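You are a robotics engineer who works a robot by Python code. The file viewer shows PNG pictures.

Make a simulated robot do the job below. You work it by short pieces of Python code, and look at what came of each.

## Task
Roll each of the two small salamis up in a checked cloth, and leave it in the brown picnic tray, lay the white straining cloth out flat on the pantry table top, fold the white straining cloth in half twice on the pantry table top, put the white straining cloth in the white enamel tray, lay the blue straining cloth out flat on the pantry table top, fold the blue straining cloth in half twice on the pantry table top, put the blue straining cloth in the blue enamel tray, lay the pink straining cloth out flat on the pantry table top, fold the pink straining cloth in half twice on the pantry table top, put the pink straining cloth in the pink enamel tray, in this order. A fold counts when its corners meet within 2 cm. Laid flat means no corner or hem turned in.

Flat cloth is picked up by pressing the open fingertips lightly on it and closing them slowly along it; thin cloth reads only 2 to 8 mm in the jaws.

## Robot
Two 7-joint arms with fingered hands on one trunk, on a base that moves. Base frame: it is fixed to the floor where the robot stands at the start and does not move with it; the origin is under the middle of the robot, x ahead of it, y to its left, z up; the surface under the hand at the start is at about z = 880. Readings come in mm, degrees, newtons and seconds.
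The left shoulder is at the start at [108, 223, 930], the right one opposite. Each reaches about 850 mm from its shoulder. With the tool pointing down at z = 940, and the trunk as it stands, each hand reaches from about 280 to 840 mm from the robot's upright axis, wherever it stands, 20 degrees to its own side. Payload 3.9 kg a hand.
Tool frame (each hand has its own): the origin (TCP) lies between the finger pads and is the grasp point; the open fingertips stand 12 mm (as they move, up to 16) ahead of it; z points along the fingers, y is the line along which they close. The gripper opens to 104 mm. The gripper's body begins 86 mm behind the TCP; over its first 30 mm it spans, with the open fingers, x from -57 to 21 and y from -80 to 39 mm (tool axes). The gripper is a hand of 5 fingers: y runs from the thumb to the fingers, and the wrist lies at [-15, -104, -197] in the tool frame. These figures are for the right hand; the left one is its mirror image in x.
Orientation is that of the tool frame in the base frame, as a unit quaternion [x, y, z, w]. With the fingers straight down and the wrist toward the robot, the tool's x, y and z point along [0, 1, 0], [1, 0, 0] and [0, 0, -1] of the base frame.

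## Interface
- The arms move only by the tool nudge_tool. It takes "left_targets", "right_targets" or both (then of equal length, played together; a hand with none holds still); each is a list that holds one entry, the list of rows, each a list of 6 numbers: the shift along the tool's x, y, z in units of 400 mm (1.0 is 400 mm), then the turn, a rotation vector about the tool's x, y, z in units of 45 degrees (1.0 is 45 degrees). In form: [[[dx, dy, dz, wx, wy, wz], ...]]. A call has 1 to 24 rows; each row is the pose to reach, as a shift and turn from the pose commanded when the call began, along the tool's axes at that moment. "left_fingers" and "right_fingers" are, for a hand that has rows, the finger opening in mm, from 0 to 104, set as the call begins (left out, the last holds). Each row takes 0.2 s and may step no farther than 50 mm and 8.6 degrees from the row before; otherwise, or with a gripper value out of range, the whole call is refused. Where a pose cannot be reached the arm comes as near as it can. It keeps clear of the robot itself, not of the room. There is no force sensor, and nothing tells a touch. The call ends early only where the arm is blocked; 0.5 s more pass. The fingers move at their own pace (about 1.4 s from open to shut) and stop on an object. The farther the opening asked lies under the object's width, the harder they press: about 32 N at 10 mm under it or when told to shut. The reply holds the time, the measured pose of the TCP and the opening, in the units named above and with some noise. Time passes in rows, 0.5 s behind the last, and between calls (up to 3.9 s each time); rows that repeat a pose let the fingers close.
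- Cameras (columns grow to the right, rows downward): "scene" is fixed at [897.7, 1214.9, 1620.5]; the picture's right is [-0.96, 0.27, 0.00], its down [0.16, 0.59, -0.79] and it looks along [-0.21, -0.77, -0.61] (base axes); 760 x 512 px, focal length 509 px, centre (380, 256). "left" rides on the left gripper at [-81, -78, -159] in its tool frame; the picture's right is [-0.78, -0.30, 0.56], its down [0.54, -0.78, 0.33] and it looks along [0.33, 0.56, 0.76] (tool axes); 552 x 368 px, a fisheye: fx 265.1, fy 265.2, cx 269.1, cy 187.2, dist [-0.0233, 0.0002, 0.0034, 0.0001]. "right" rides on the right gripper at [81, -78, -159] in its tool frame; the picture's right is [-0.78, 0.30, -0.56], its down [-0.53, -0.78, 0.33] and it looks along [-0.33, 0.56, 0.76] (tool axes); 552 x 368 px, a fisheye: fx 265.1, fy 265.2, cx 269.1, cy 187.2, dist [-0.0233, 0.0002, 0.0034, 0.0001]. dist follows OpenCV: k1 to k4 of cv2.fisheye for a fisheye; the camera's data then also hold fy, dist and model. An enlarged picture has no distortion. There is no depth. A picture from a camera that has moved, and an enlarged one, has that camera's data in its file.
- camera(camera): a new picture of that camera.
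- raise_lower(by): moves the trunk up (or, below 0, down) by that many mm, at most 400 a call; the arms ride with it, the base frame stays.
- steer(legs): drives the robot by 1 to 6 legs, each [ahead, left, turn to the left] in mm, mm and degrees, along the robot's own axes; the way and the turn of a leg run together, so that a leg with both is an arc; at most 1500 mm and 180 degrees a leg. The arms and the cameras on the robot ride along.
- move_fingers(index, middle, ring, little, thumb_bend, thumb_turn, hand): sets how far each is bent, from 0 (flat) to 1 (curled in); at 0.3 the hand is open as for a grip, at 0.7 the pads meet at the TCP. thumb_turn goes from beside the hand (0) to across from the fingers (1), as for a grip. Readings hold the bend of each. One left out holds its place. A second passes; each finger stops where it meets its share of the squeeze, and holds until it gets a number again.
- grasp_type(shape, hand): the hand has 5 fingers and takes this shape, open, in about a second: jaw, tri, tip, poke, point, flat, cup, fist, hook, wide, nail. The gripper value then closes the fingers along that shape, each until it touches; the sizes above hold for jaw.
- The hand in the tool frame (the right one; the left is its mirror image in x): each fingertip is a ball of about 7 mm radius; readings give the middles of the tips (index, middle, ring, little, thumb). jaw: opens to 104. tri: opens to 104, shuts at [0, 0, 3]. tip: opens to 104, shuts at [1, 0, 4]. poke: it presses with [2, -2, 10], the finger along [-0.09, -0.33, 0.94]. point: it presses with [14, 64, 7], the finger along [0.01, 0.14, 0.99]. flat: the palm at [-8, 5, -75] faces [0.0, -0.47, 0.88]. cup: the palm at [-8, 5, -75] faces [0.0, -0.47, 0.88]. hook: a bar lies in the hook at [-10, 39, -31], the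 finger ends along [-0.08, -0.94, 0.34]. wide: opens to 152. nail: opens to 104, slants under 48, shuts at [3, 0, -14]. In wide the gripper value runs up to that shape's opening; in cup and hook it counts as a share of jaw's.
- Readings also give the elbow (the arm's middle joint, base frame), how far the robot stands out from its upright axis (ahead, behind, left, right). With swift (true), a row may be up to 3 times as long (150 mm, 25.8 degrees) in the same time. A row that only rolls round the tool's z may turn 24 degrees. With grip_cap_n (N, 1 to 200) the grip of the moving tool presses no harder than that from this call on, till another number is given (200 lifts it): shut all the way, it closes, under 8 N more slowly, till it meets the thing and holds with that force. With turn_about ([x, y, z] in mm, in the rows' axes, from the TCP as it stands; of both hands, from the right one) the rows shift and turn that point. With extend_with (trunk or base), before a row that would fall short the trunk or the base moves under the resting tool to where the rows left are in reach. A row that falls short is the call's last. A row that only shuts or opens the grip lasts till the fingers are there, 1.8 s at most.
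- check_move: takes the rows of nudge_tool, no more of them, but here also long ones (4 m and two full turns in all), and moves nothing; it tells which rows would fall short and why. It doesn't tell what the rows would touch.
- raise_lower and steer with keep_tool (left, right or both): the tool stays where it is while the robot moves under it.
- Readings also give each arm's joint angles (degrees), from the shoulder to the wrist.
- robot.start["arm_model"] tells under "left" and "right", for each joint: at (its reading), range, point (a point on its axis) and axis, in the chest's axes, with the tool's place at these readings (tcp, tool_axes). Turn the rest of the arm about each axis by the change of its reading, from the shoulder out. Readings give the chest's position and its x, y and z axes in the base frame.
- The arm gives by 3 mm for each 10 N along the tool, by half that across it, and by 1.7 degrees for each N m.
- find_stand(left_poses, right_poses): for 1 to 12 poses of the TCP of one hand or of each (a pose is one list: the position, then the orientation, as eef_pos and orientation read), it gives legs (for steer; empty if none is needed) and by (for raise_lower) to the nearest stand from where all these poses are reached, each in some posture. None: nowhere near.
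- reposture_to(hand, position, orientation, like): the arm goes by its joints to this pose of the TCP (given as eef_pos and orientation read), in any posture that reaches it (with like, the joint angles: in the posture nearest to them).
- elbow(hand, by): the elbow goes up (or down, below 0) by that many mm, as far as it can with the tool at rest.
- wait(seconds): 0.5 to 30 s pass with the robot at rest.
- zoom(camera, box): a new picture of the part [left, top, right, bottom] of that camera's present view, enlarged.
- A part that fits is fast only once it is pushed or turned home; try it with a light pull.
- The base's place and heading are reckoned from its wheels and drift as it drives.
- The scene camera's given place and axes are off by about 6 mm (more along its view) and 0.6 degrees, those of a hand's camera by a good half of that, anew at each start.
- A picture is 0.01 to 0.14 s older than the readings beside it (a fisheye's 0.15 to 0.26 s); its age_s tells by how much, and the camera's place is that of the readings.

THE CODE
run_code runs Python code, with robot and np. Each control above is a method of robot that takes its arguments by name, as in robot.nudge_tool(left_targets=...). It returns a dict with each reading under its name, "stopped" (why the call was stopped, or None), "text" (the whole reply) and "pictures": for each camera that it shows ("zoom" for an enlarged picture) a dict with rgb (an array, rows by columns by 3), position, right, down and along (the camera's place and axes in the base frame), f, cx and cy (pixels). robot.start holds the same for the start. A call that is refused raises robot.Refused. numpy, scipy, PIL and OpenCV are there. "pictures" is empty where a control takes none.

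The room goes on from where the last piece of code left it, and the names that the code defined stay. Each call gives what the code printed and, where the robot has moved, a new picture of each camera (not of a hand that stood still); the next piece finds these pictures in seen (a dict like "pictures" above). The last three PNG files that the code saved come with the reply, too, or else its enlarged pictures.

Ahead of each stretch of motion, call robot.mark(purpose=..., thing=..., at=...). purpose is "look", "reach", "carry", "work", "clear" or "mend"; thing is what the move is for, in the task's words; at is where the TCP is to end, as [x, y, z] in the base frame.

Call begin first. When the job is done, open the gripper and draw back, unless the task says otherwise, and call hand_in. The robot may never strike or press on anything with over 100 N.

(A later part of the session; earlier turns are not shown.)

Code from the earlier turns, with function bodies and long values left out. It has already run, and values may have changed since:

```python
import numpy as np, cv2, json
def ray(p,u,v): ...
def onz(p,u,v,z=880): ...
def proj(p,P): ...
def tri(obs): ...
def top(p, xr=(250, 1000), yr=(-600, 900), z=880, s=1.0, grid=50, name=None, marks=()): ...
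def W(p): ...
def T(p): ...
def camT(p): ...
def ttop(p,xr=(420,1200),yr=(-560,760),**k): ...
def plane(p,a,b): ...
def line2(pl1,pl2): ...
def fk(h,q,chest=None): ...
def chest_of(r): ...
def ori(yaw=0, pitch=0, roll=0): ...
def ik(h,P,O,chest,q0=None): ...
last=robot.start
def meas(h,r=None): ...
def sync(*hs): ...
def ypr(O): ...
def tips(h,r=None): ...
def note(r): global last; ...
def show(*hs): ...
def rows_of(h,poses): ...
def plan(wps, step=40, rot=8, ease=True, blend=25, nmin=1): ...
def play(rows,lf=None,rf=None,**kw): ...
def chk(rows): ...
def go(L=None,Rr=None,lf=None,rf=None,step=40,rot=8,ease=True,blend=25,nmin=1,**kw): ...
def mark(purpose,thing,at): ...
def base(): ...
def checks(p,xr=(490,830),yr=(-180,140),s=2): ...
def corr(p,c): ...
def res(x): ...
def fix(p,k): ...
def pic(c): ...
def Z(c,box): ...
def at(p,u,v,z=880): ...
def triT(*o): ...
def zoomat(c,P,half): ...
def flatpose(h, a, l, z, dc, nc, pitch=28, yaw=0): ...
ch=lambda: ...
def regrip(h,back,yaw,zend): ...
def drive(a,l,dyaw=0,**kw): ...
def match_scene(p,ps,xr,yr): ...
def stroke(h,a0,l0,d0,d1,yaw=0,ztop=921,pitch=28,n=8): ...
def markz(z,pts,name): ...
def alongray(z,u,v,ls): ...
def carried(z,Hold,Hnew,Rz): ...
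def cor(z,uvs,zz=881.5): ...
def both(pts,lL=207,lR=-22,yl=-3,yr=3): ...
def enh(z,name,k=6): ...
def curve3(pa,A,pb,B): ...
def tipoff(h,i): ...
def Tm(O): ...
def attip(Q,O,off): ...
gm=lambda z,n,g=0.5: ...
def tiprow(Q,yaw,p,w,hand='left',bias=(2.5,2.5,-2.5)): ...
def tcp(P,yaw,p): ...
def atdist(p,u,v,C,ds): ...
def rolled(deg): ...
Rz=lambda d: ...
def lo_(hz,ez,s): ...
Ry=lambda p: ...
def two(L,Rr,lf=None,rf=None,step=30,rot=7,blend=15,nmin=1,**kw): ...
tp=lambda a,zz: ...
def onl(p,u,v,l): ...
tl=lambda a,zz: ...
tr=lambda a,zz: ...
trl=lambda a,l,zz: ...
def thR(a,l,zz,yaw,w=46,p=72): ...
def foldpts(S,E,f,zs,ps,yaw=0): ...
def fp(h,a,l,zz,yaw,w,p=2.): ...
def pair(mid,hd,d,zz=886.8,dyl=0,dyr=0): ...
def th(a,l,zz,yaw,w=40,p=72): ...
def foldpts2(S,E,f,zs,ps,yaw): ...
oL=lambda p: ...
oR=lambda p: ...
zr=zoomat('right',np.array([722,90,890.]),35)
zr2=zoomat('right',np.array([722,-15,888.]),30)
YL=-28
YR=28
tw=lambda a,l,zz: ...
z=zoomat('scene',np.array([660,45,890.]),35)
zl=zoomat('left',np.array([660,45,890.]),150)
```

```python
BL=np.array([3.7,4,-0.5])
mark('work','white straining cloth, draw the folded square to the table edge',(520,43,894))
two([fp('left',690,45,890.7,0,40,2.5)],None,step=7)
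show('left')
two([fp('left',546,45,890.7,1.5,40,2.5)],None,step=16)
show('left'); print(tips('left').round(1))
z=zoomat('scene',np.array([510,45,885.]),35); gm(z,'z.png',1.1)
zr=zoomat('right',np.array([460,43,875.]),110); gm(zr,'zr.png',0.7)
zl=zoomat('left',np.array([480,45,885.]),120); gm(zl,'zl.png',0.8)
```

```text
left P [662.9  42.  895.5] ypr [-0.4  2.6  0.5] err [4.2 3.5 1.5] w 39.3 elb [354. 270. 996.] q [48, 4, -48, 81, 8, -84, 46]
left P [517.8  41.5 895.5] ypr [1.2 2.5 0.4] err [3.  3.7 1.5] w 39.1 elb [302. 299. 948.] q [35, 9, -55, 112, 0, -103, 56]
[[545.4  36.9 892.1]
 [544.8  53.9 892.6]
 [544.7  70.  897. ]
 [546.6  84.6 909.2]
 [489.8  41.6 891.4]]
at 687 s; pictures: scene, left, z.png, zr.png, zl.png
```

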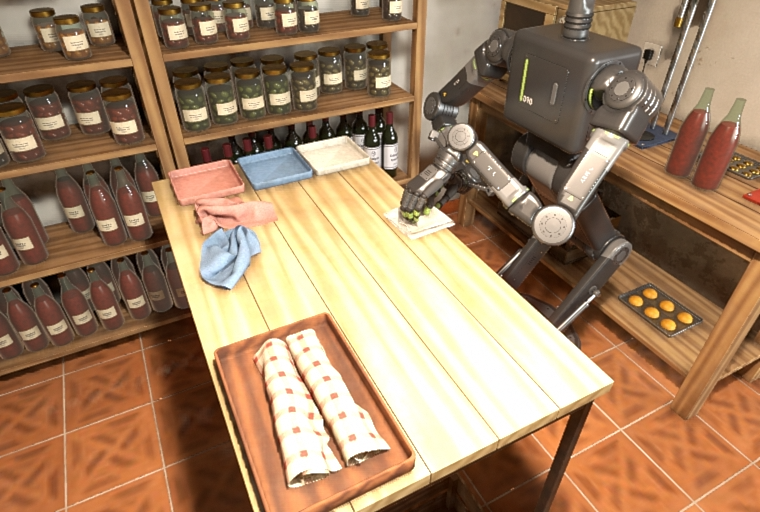

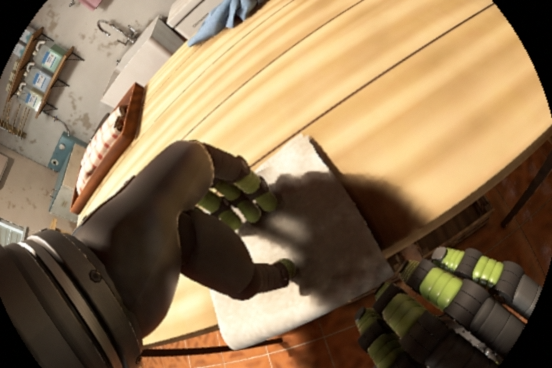

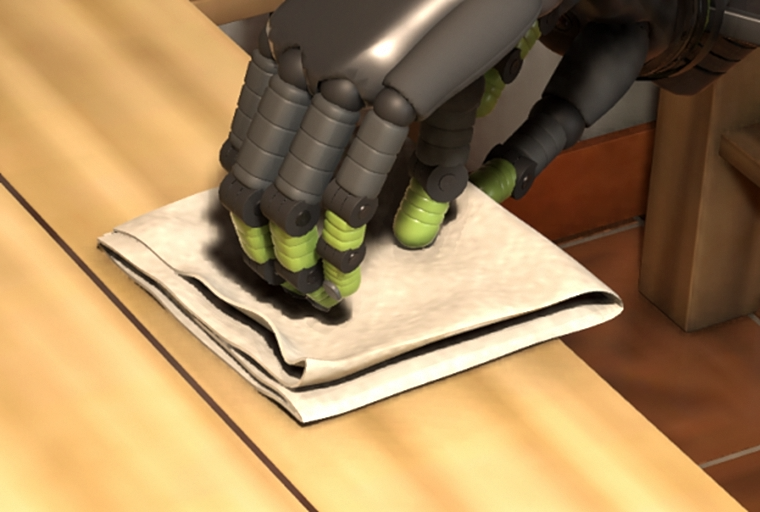

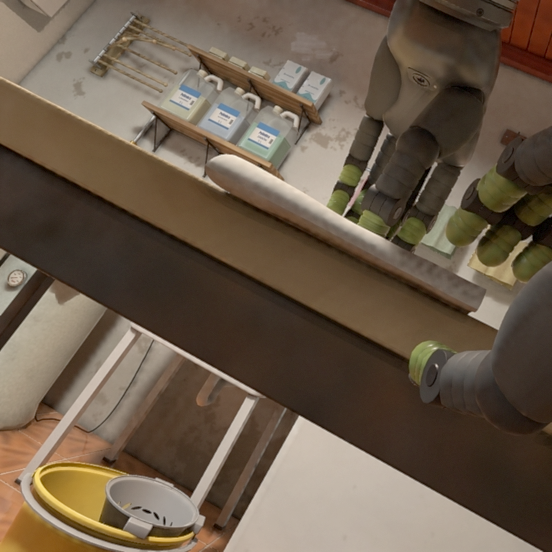

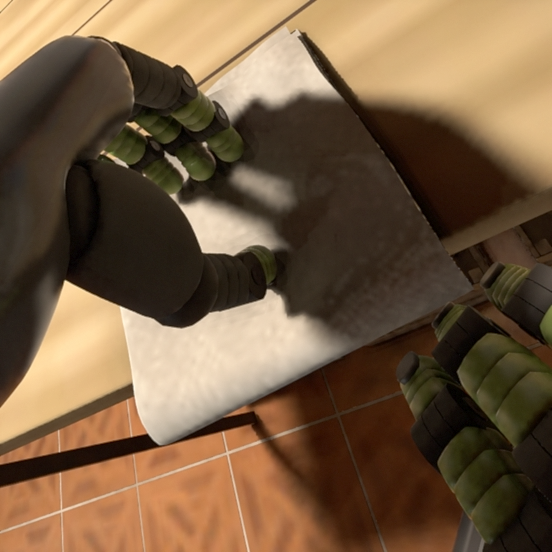

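```python
print(cor(zl,[(160,446),(474,288)],879), cor(z,[(304,424),(98,243)],883))
BL=np.array([3.7,3,-0.7]); BR=np.array([0,-3.5,0])
mark('reach','white straining cloth, folded edge',(464,43,890))
two([((518,44,918),ori(0,5)),((490,95,935),ori(-16,30)),((445,104,915),ori(YL,58)),((428,102,884),ori(YL,72))],None,step=25,rot=7.5,blend=10)
two([th(460,86,857,YL),th(461,86,864,YL)],[th(460,1,857,YR),th(461,1,864,YR)],step=14,blend=3)
show(); print(tips('left')[4].round(1),tips('right')[4].round(1))
zl=zoomat('left',np.array([462,40,880.]),110); gm(zl,'zl.png',0.7)
```

```text
[[444.  114.1]
 [455.  -27.9]] [[584.8 121.2]
 [595.5 -11.5]]
left P [465.5  82.7 890.7] ypr [-28.1  71.8   0.7] err [ 3.4  2.3 -1.1] w 39.3 elb [134. 454. 942.] q [5, 38, -62, 109, -113, -46, 131]
right P [464.9   4.2 890.1] ypr [27.6 72.1  0.3] err [-0.9 -2.9 -1. ] w 40.4 elb [ 197. -377.  966.] q [20, 41, -82, 108, -101, -60, 126]
[460.3  86.2 862.1] [459.5   1.7 862.3]
at 693 s; pictures: scene, right, left, zl.png
```

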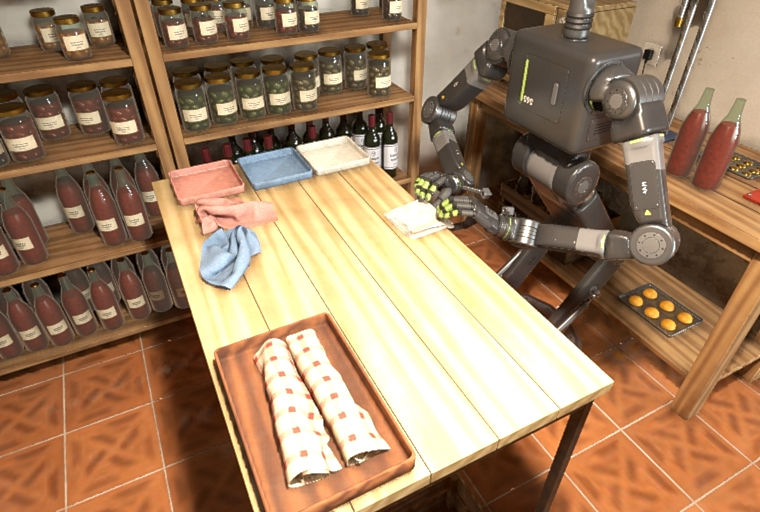

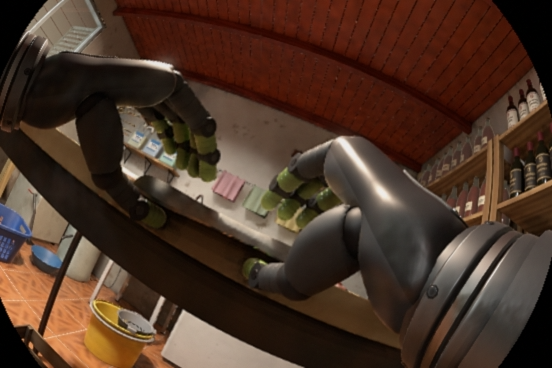

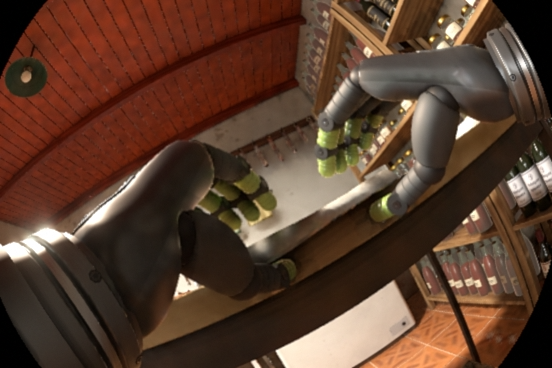

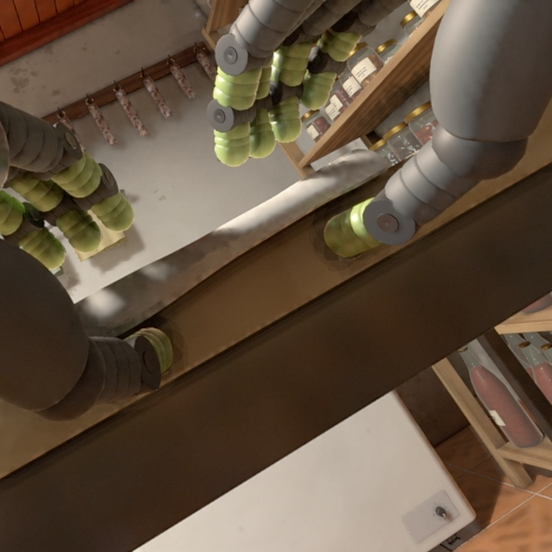

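```python
print(triT((zl,381,157),(zr,484,295)))
print([onl(zl,381,157,l) for l in (-18,-22,-26)])
z=zoomat('scene',np.array([480,30,885.]),30); gm(z,'z.png',1.1)
```

```text
(array([455.5, -28.2, 885.1]), [3.2, 3.2])
[array([440.6, -18. , 880.6]), array([446.8, -22. , 881.2]), array([453. , -26. , 881.7])]
at 693 s; pictures: z.png
```

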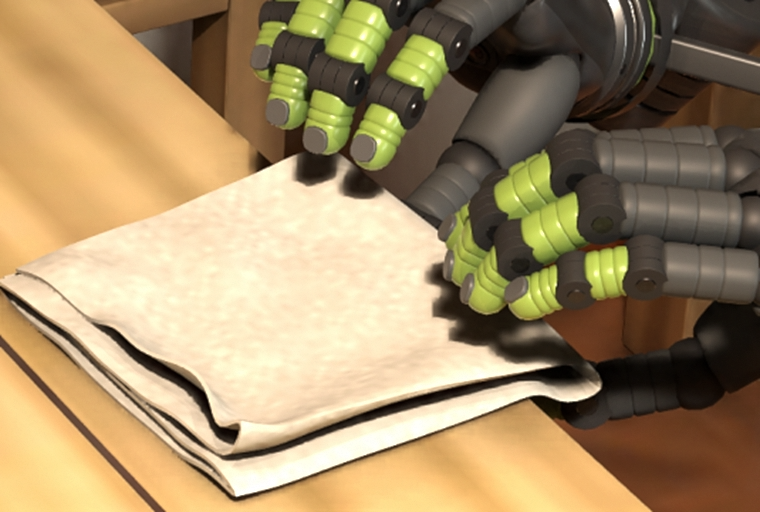

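```python
two([((466,83,893),ori(YL,72))],[((467,3,893),ori(YR,72))],lf=0,rf=0,grip_cap_n=16,nmin=6)
note(robot.wait(seconds=0.5))
show(); print(tips('left').round(1)); print(tips('right').round(1))
zl=zoomat('left',np.array([462,40,885.]),110); gm(zl,'zl.png',0.7)
zr=zoomat('right',np.array([462,40,885.]),110); gm(zr,'zr.png',0.7)
z=zoomat('scene',np.array([500,30,885.]),35); gm(z,'z.png',1.1)
```

```text
left P [463.   82.6 892.9] ypr [-28.1  71.4   0.5] err [ 0.7  2.6 -0.8] w 0.0 elb [134. 453. 942.] q [4, 38, -62, 109, -112, -45, 131]
right P [464.6   2.6 894.2] ypr [27.5 72.2  0.3] err [-2.4 -3.9  1.2] w 0.0 elb [ 199. -380.  966.] q [20, 41, -82, 109, -100, -59, 126]
[[465.2  77.4 895.3]
 [471.9  89.6 893.8]
 [476.2 107.9 892.5]
 [472.9 123.9 899.2]
 [463.2  81.7 881. ]]
[[465.2  11.9 895.1]
 [475.8  -3.9 895. ]
 [478.5 -20.9 894.9]
 [474.3 -40.2 899.9]
 [464.2   3.6 881.6]]
at 696 s; pictures: scene, right, left, zl.png, zr.png, z.png
```

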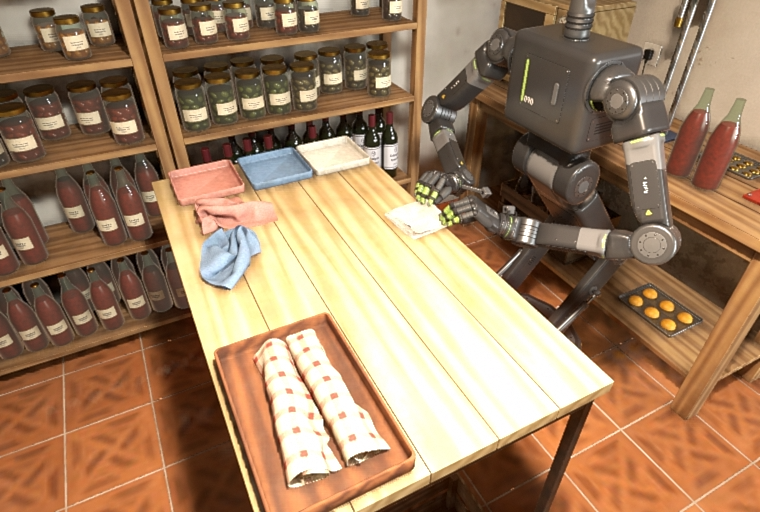

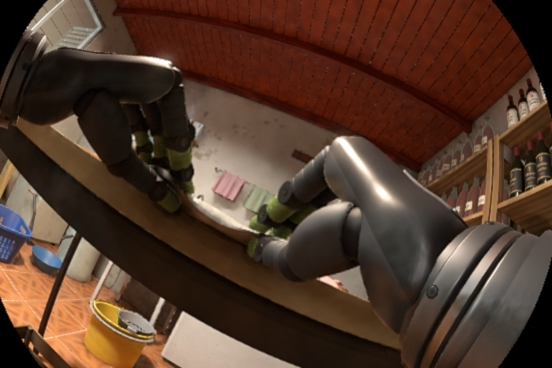

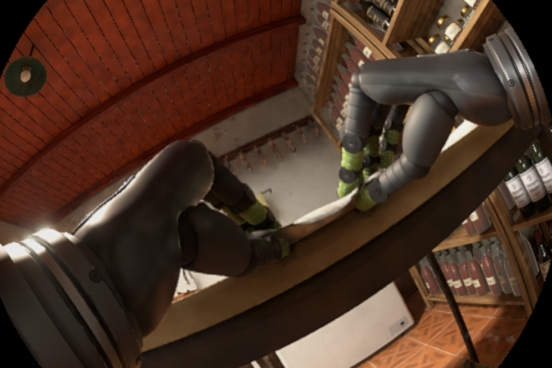

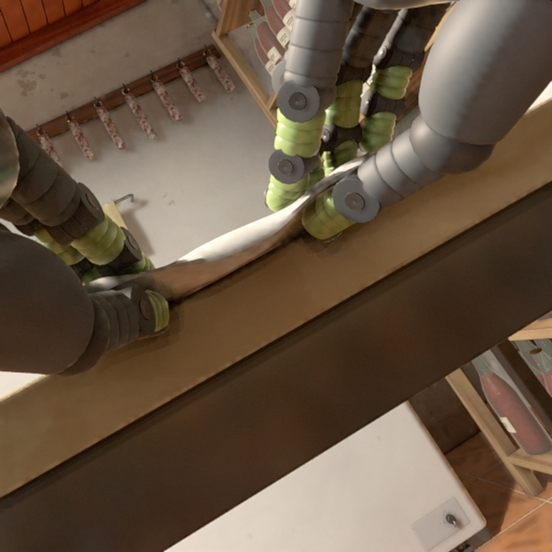

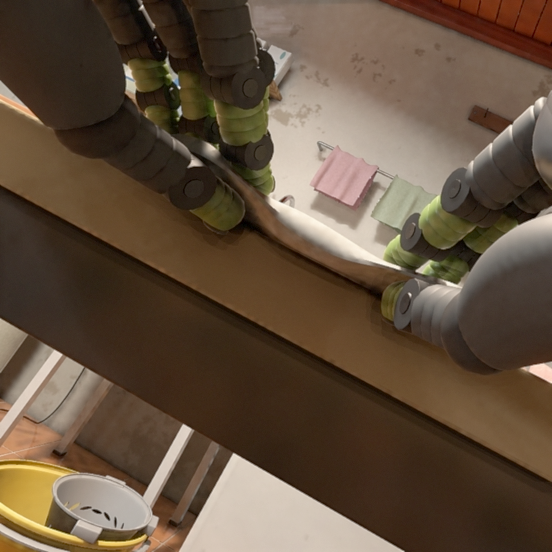

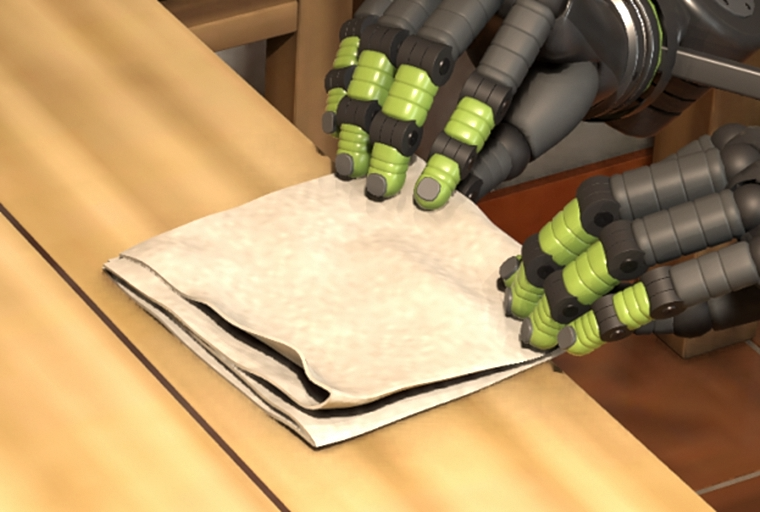

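```python
print([k for k in last.keys()])
print(last['text'][-700:])
z=zoomat('scene',np.array([790,-385,895.]),70); gm(z,'z.png',1.3)
s=pic('scene')
print('crate',cor(s,[(500,222),(540,250),(590,262),(458,238),(415,235)],0))
z2=Z('scene',[400,120,640,340]); gm(z2,'z2.png',0.6)
```

```text
['stopped', 'text', 't', 'left_eef_pos', 'left_orientation', 'left_gripper_width', 'left_shape', 'left_bend', 'left_fingertips', 'left_joint angles', 'left_elbow', 'right_eef_pos', 'right_orientation', 'right_gripper_width', 'right_shape', 'right_bend', 'right_fingertips', 'right_joint angles', 'right_elbow', 'trunk travel left (down, up)', 'robot x, y, heading', 'stands out', 'chest position', 'chest axes', 'pictures']
.2, -112.2, -45.2, 130.8]
left_elbow: [41.3, 470.6, 942.3]
right_eef_pos: [454.7, 95.2, 894.2]
right_orientation: [0.349, 0.729, 0.533, 0.252]
right_gripper_width: 0.0
right_shape: jaw
right_bend: [0.7, 0.7, 0.71, 0.72, 0.68, 1.0]
right_fingertips: [[7.9, 2.3, 4.3], [-11.0, 2.9, 6.4], [-27.3, 1.3, 1.2], [-42.5, 2.2, -12.4], [0.9, -12.0, 4.0]]
right_joint angles: [20.2, 41.1, -81.8, 108.6, -100.5, -59.3, 126.4]
right_elbow: [270.7, -332.7, 965.8]
trunk travel left (down, up): [-325.0, 67.0]
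robot x, y, heading: [82.5, 58.8, 11.9]
stands out: [397.0, 354.0, 485.0, 490.0]
chest position: [54.8, 53.9, 1210.0]
chest axes: [[0.9799, 0.1989, -0.0155], [-0.1989, 0.98, 0.0], [0.0152, 0.0031, 0.9999]]
crate [[-598.2 -864.5]
 [-621.5 -550.5]
 [-781.8 -353.1]
 [-293.9 -840.2]
 [ -97.3 -971.9]]
at 696 s; pictures: z.png, z2.png
```

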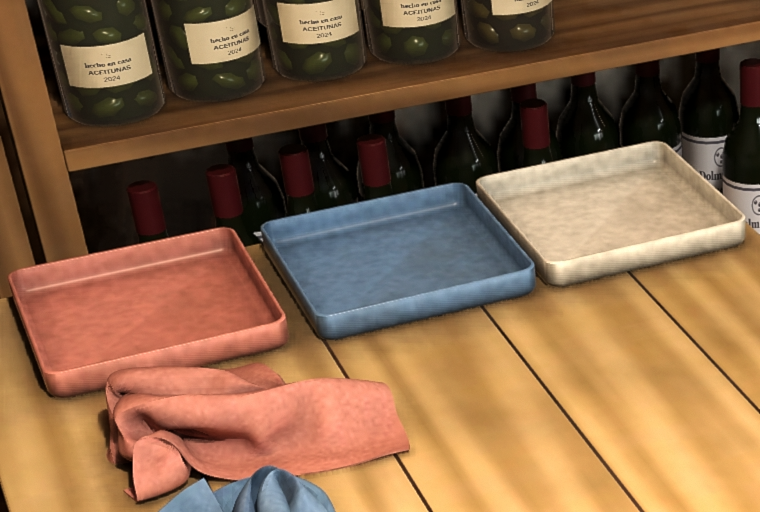

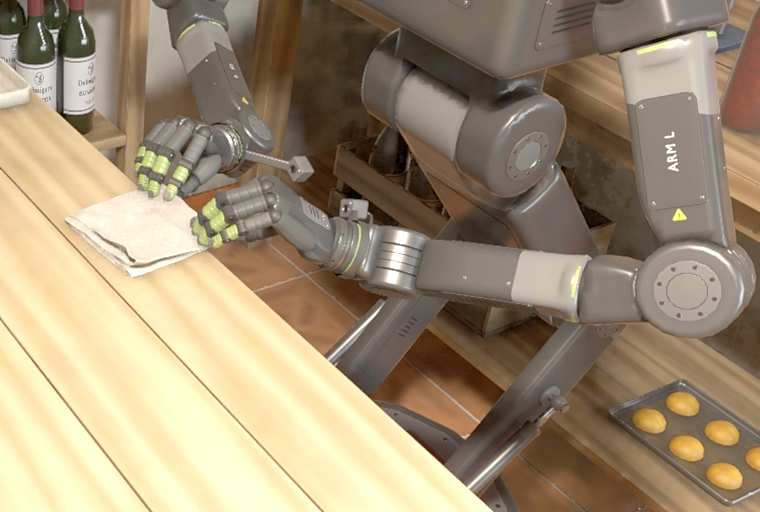

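```python
for n,uv in dict(white=[(474,179),(664,139),(749,219),(549,267)],blue=[(259,224),(464,180),(538,266),(324,320)],pink=[(6,274),(231,224),(290,320),(48,378)]).items():
    c=cor(z,uv,903); print(n,c.tolist(),c.mean(0))
print('legs',cor(s,[(683,413),(462,232)],0))
for zz in (800,850,900): print(zz,cor(s,[(459,82),(665,185),(758,230)],zz).tolist())
for zz in (150,200,250): print(zz,cor(s,[(590,300),(690,368)],zz).tolist())
```

```text
white [[676.6, -473.4], [492.8, -474.9], [494.3, -293.6], [677.0, -289.4]] [ 585.175 -382.825]
blue [[867.8, -472.2], [685.1, -475.4], [684.3, -295.1], [864.0, -286.7]] [ 775.3  -382.35]
pink [[1072.3, -476.2], [888.9, -482.9], [887.5, -298.6], [1069.6, -293.9]] [ 979.575 -387.9  ]
legs [[-410.5  484.8]
 [-346.3 -878.7]]
800 [[-325.3, -1010.8], [-360.0, 127.2], [-376.6, 424.6]]
850 [[-236.9, -887.4], [-269.5, 181.0], [-285.1, 460.2]]
900 [[-148.6, -763.9], [-179.0, 234.7], [-193.5, 495.8]]
150 [[-409.4, -30.7], [-462.0, 412.4]]
200 [[-357.3, 4.6], [-408.2, 432.7]]
250 [[-305.2, 39.9], [-354.3, 452.9]]
at 696 s; pictures: none, as the robot has not moved
```

```python
BL=np.array([3,2.5,-0.5]); BR=np.array([-1,-3.8,0.5])
oL=lambda p:Ry(p-72)@ori(YL,72); oR=lambda p:Ry(p-72)@ori(YR,72)
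mark('carry','white straining cloth, to the white enamel tray',(535,-383,918))
pts=[(464,905,70),(485,945,62),(535,998,52),(570,1050,45)]
two([((a+1,82.5,zz),oL(p)) for a,zz,p in pts],[((a,2,zz),oR(p)) for a,zz,p in pts],step=16,blend=12)
z=zoomat('scene',np.array([580,43,990.]),45); gm(z,'z.png',1.1)
show(); print(tips('left').round(1)); print(tips('right').round(1))
```

```text
left P [ 574.3   81.  1049.3] ypr [-25.3  47.5 -11.8] err [ 6.3  1.  -1.2] w 0.0 elb [ 278.  467. 1018.] q [40, 41, -56, 129, -8, -50, 72]
right P [ 571.7    1.6 1050. ] ypr [24.9 47.8 12.5] err [ 0.7 -4.2  0.5] w 0.0 elb [ 299. -400. 1062.] q [52, 45, -70, 129, -13, -53, 87]
[[ 578.5   73.  1051. ]
 [ 583.9   88.3 1046.5]
 [ 585.7  106.5 1043. ]
 [ 585.7  122.4 1050.4]
 [ 570.6   80.5 1040.5]]
[[ 572.6   10.8 1050.5]
 [ 580.9   -5.6 1045.6]
 [ 584.   -22.8 1042.9]
 [ 583.1  -41.3 1050.6]
 [ 565.3    3.4 1038.6]]
at 700 s; pictures: scene, right, left, z.png
```

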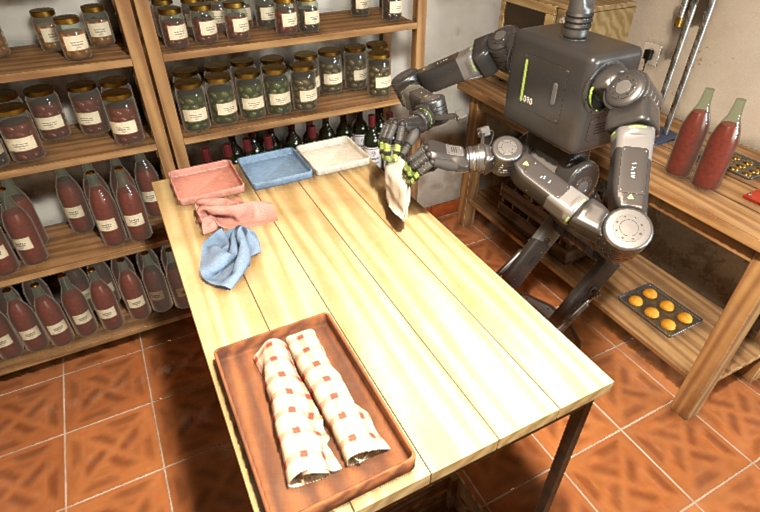

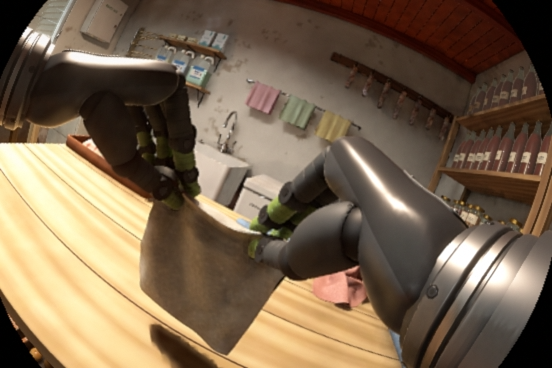

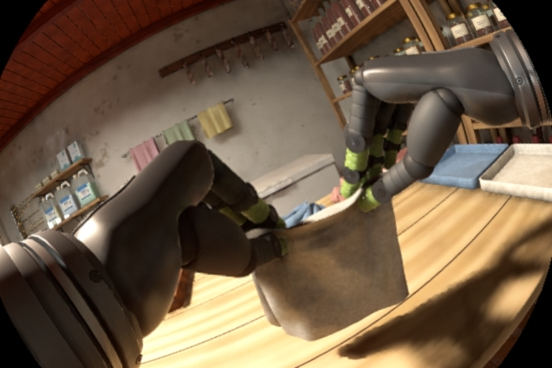

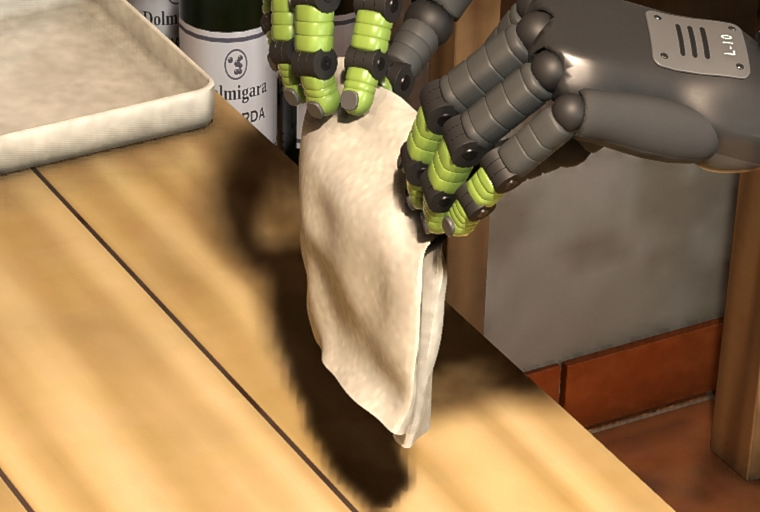

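```python
pl=pic('left'); pr=pic('right')
print('L',triT((z,410,447),(pl,275,325)),'R',triT((pl,407,300),(pr,227,354)), 'mid',triT((pl,310,341),(pr,142,286)))
drive(93,-140)
show()
```

```text
L (array([606.2, 116.6, 943.6]), [2.2, 2.2]) R (array([574.6, -15.2, 910.4]), [3.9, 3.9]) mid (array([580. ,  92. , 929.6]), [2.0, 2.0])
base [  94.  -143.3   -0.3]
left P [ 574.7 -105.  1048.9] ypr [-25.4  47.5 -11.9] err [ 6.3  1.  -1.2] w 0.0 elb [ 278.  280. 1020.] q [40, 41, -56, 129, -8, -50, 72]
right P [ 571.5 -184.  1049.8] ypr [24.9 47.9 12.5] err [ 0.7 -4.2  0.5] w 0.0 elb [ 300. -589. 1063.] q [52, 45, -70, 129, -13, -53, 87]
at 702 s; pictures: scene, right, left
```

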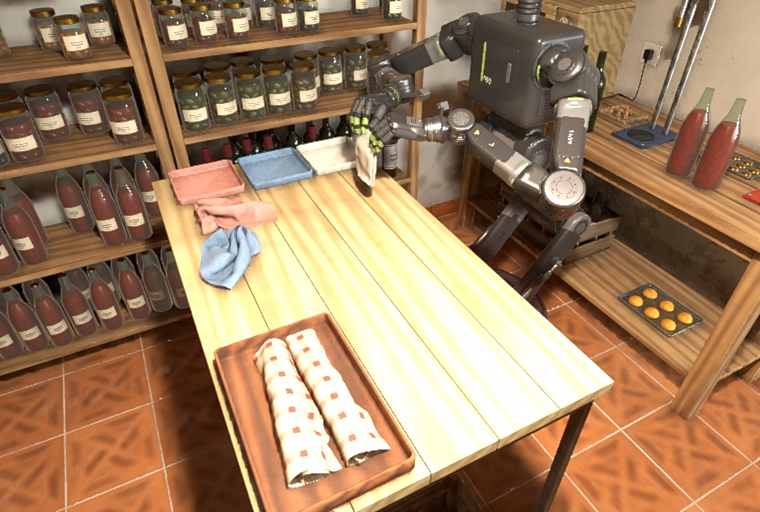

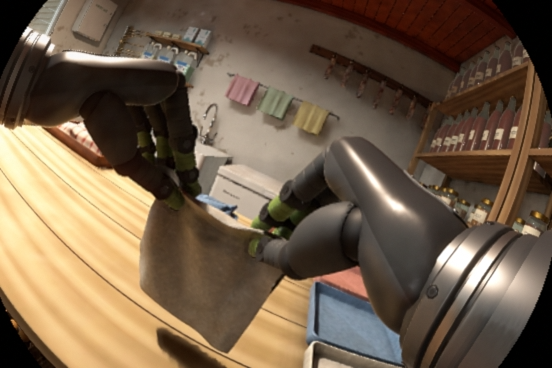

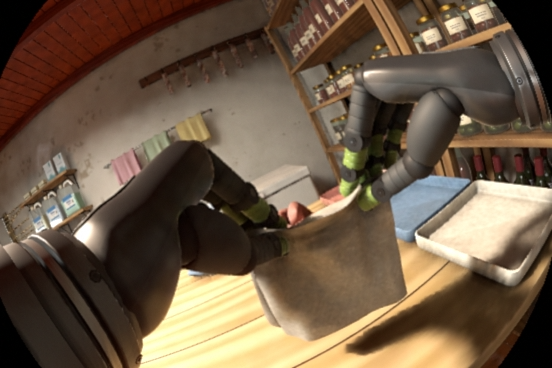

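```python
pl=pic('left'); pr=pic('right')
print('tray by left cam',cor(pl,[(415,236),(513,276),(474,180)],903).tolist())
qr=np.array(last['right_joint angles']); ql=np.array(last['left_joint angles'])
for a,l,zz,p in [(600,-260,1055,45),(630,-383,1055,45),(600,-383,962,40),(540,-383,918,35)]:
    ql,e1,el1=ik('left',np.array([a,l+40,zz],float),oL(p),ch(),ql); qr,e2,el2=ik('right',np.array([a,l-40,zz],float),oR(p),ch(),qr)
    print(ql.round().astype(int).tolist(),el1.round(),qr.round().astype(int).tolist(),el2.round())
zl=Z('left',[400,20,552,172]); gm(zl,'zl.png',0.7)
z2=Z('scene',[340,0,520,200]); gm(z2,'z2.png',0.7)
```

```text
tray by left cam [[667.6, -292.2], [495.8, -292.6], [680.7, -474.8]]
[46, 19, -61, 115, -13, -57, 69] [336. 167. 994.] [51, 65, -65, 124, -10, -30, 94] [ 231. -656. 1115.]
[51, -2, -65, 92, -20, -55, 72] [ 362.   48. 1008.] [39, 74, -49, 110, -12, -5, 100] [ 179. -680. 1137.]
[42, -1, -68, 90, -27, -52, 78] [326.  55. 968.] [14, 68, -33, 108, -18, -2, 97] [ 153. -668. 1086.]
[35, 0, -72, 96, -30, -57, 79] [293.  61. 941.] [-7, 68, -18, 114, -21, -3, 97] [ 106. -670. 1081.]
at 702 s; pictures: zl.png, z2.png
```

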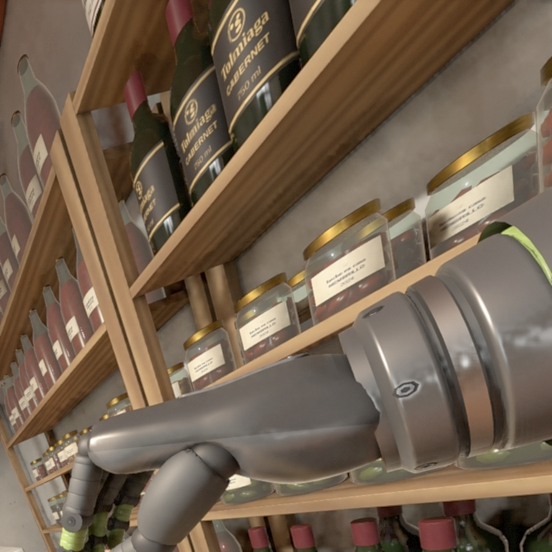

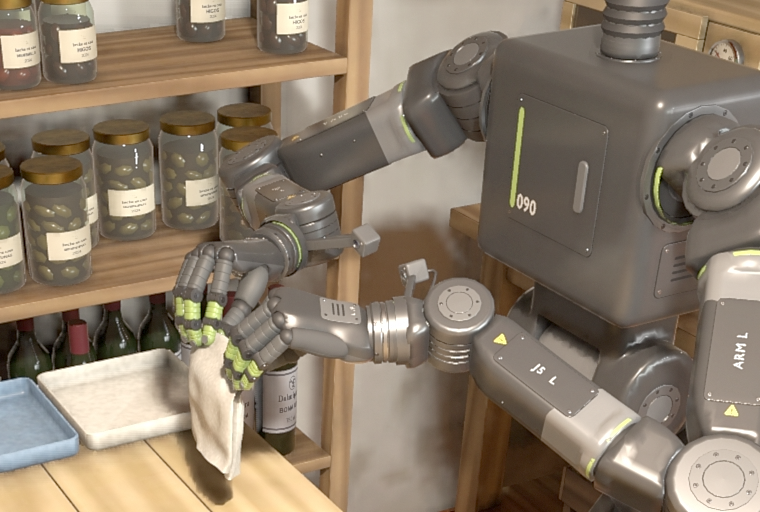

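```python
zs_=Z('scene',[110,0,330,148]); gm(zs_,'z2.png',0.7)
zl=Z('left',[380,0,552,172]); gm(zl,'zl.png',0.7)
zr=Z('right',[400,60,552,240]); gm(zr,'zr.png',0.6)
```

```text
at 702 s; pictures: z2.png, zl.png, zr.png
```

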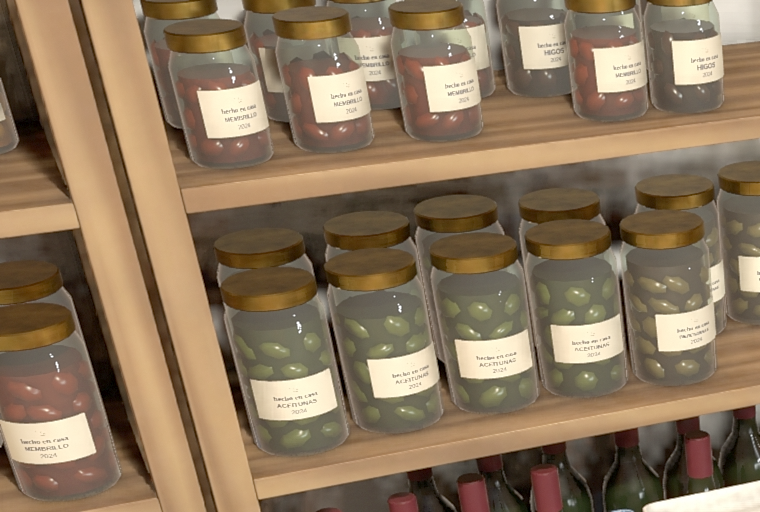

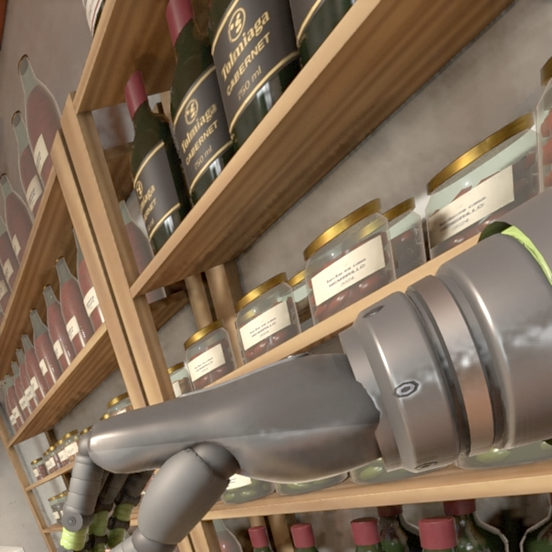

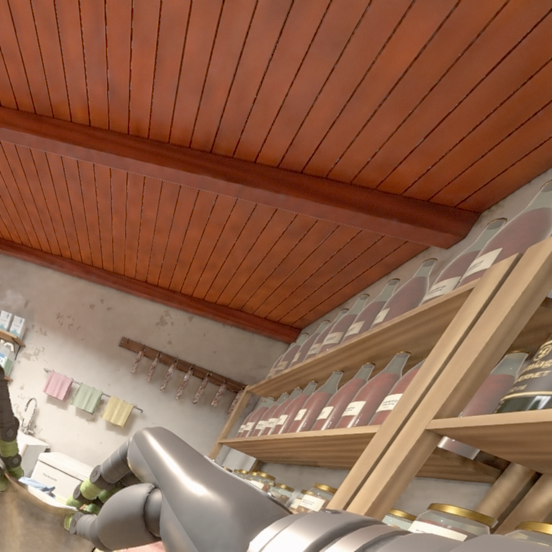

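```python
A=triT((zs_,258,498),(zl,201,520)); print(A, triT((zl,131,297),(zr,426,428)))
s=pic('scene'); z2=Z('scene',[340,0,520,200]); print(cor(s,[(185,144),(300,123),(412,101)],A[0][2]))
```

```text
(array([ 984.6, -761.2,  854.4]), [2.1, 2.1]) (array([ 978.8, -745.5, 1412.6]), [2.3, 2.3])
[[ 983.  -767.2]
 [ 563.8 -760.5]
 [  74.9 -768. ]]
at 702 s; pictures: 1551_zoom.png
```

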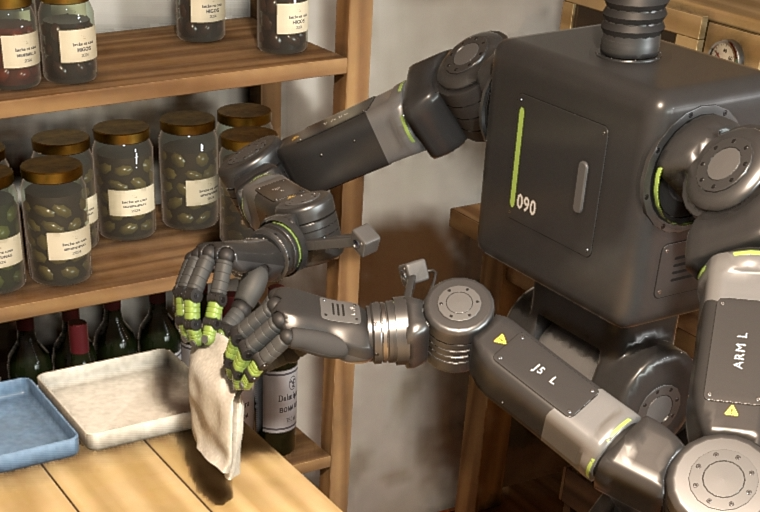

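```python
mark('carry','white straining cloth, to the white enamel tray',(535,-383,918))
r=note(robot.elbow(hand='right',by=-110)); print(r['stopped']); show('right'); print(last['stands out'])
qr=np.array(last['right_joint angles'])
for a,l,zz,p in [(600,-260,1055,45),(630,-383,1055,45),(600,-383,962,40),(540,-383,918,35)]:
    qr,e2,el2=ik('right',np.array([a,l-40,zz],float),oR(p),ch(),qr)
    print(qr.round().astype(int).tolist(),el2.round())
```

```text
None
right P [ 571.7 -182.1 1049.6] ypr [25.  47.7 12.5] err [ 0.9 -2.3  0.3] w 0.0 elb [ 242. -524.  957.] q [26, 31, -40, 129, -2, -49, 53]
[506.0, 352.0, 501.0, 457.0]
[25, 53, -32, 124, 14, -30, 57] [ 206. -622. 1031.]
[31, 72, -39, 110, 24, -5, 62] [ 175. -674. 1122.]
[12, 67, -30, 108, 20, -2, 59] [ 150. -664. 1080.]
[-9, 67, -16, 114, 17, -2, 58] [ 102. -665. 1075.]
at 704 s; pictures: scene
```

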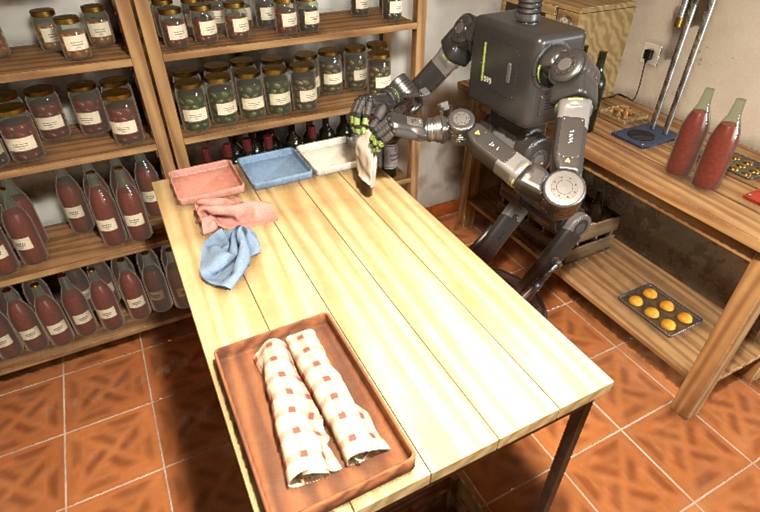

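```python
BL=np.array([5.5,1,-1]); BR=np.array([0.8,-2.5,0.3])
def pairc(a,l,zz,p,hd=-4,half=40):
    v=Rz(hd)@np.array([0,half,0.]); c=np.array([a,l,zz],float)
    return (c+v,Rz(hd)@oL(p)),(c-v,Rz(hd)@oR(p))
a_,b_=pairc(612,-290,1058,42)
two([a_],[b_],step=22)
show(); print(last['stands out'])
```

```text
left P [ 615.1 -250.1 1056.1] ypr [-28.7  44.2 -12.9] err [ 5.8  1.  -2.9] w 0.0 elb [ 360.  152. 1015.] q [51, 16, -63, 109, -5, -55, 67]
right P [ 608.1 -332.1 1057.5] ypr [20.3 44.9 13.7] err [-0.3 -4.7 -0.2] w 0.0 elb [ 199. -629. 1040.] q [24, 55, -27, 124, 19, -34, 56]
[550.0, 352.0, 360.0, 567.0]
at 706 s; pictures: scene, right, left
```

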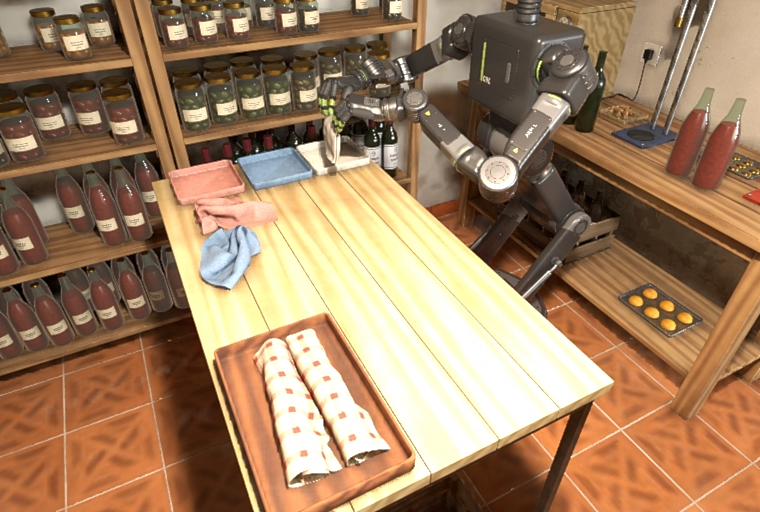

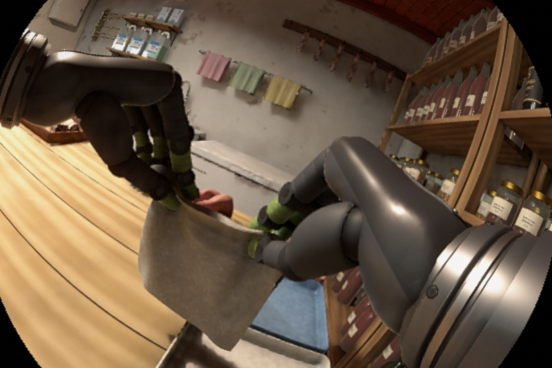

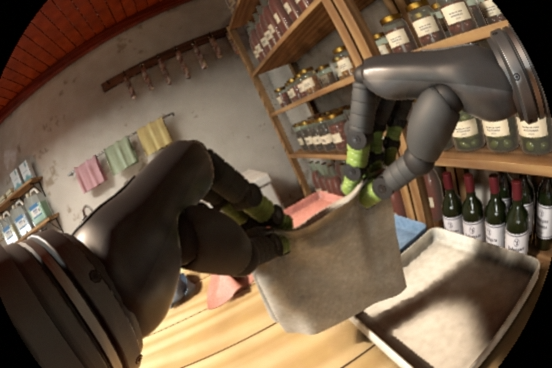

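```python
r=note(robot.elbow(hand='right',by=-110)); print(r['stopped']); show('right'); print(last['stands out'])
a_,b_=pairc(632,-383,1056,42)
qr,e2,el2=ik('right',b_[0],b_[1],ch(),np.array(last['right_joint angles'])); print(el2)
if el2[1]>-630:
    two([a_],[b_],step=20)
    show(); print(last['stands out'])
    z=zoomat('scene',np.array([610,-383,950.]),40); gm(z,'z.png',1.1)
    pl=pic('left'); pr=pic('right')
```

```text
None
right P [ 606.6 -331.6 1057. ] ypr [20.3 44.8 13.6] err [-1.8 -4.2 -0.7] w 0.0 elb [ 191. -514.  933.] q [14, 27, -3, 124, 36, -49, 15]
[550.0, 351.0, 360.0, 443.0]
[ 183.42026419 -568.13943554  961.04978979]
left P [ 635.  -343.9 1053. ] ypr [-28.8  44.4 -12.9] err [ 5.7  0.2 -4. ] w 0.0 elb [ 375.   59. 1018.] q [54, 0, -65, 91, -10, -53, 69]
right P [ 628.5 -424.  1055.1] ypr [20.4 45.1 13.6] err [ 0.1 -3.6 -0.6] w 0.0 elb [ 178. -577.  968.] q [13, 40, 4, 114, 58, -40, 3]
[570.0, 351.0, 283.0, 508.0]
at 711 s; pictures: scene, right, left, z.png
```

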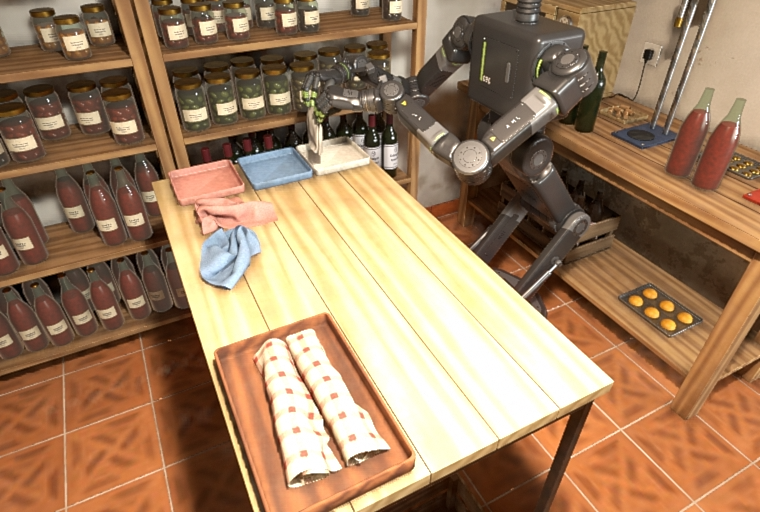

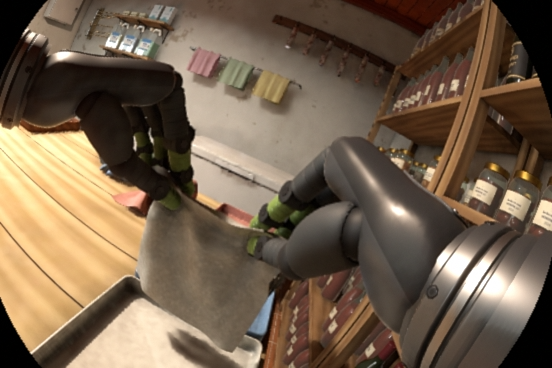

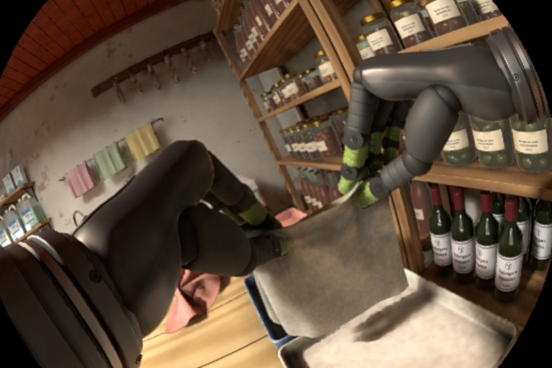

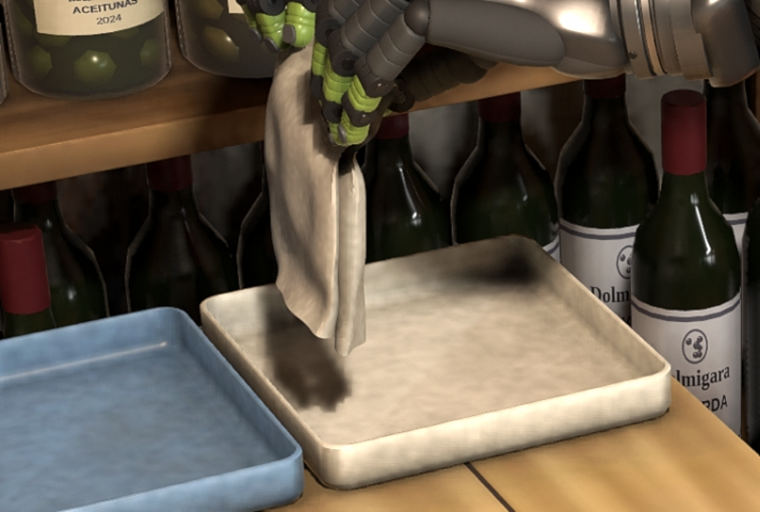

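```python
print('R',triT((pl,408,287),(pr,232,351)),'Lb',triT((z,345,355),(pl,292,334)),'Lt',triT((z,325,338),(pl,272,322)))
print('tray',cor(pl,[(277,349),(408,267),(519,328)],903).tolist(),cor(pr,[(130,274),(265,338)],903).tolist(), cor(z,[(197,302),(520,233),(676,368),(325,452)],903).tolist())
```

```text
R (array([ 623.4, -444.9,  926.1]), [3.2, 3.2]) Lb (array([ 653.2, -321. ,  934.1]), [0.3, 0.3]) Lt (array([ 666.4, -310. ,  950.6]), [0.1, 0.1])
tray [[674.5, -296.8], [663.8, -481.6], [496.5, -477.8]] [[679.3, -297.3], [690.3, -480.5]] [[676.9, -471.4], [498.1, -474.0], [493.8, -296.1], [677.2, -292.1]]
at 711 s; pictures: none, as the robot has not moved
```

```python
BL=np.array([5.5,0.5,-2.5]); BR=np.array([0,-3.6,-0.5])
Ls=[];Rs=[]
for a,zz,p,hd in [(636,1026,42,-8),(624,1002,41,-8),(592,964,38,-6),(560,936,34,-5),(536,922,30,-4.3)]:
    a_,b_=pairc(a,-386,zz,p,hd); Ls.append(a_); Rs.append(b_)
two(Ls,Rs,step=13,blend=8)
show(); print(last['stands out'])
z=zoomat('scene',np.array([590,-383,910.]),32); gm(z,'z.png',1.1)
```

```text
left P [ 538.7 -344.5  921.2] ypr [-25.8  33.1 -17.7] err [ 5.2  2.1 -3.3] w 0.0 elb [306.  69. 950.] q [37, 1, -70, 97, -18, -57, 73]
right P [ 530.4 -424.4  924.1] ypr [17.1 33.7 18.3] err [-2.6 -2.1  1.6] w 0.0 elb [  64. -578.  966.] q [-14, 40, 8, 120, 60, -33, 1]
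[480.0, 352.0, 283.0, 513.0]
at 716 s; pictures: scene, right, left, z.png
```

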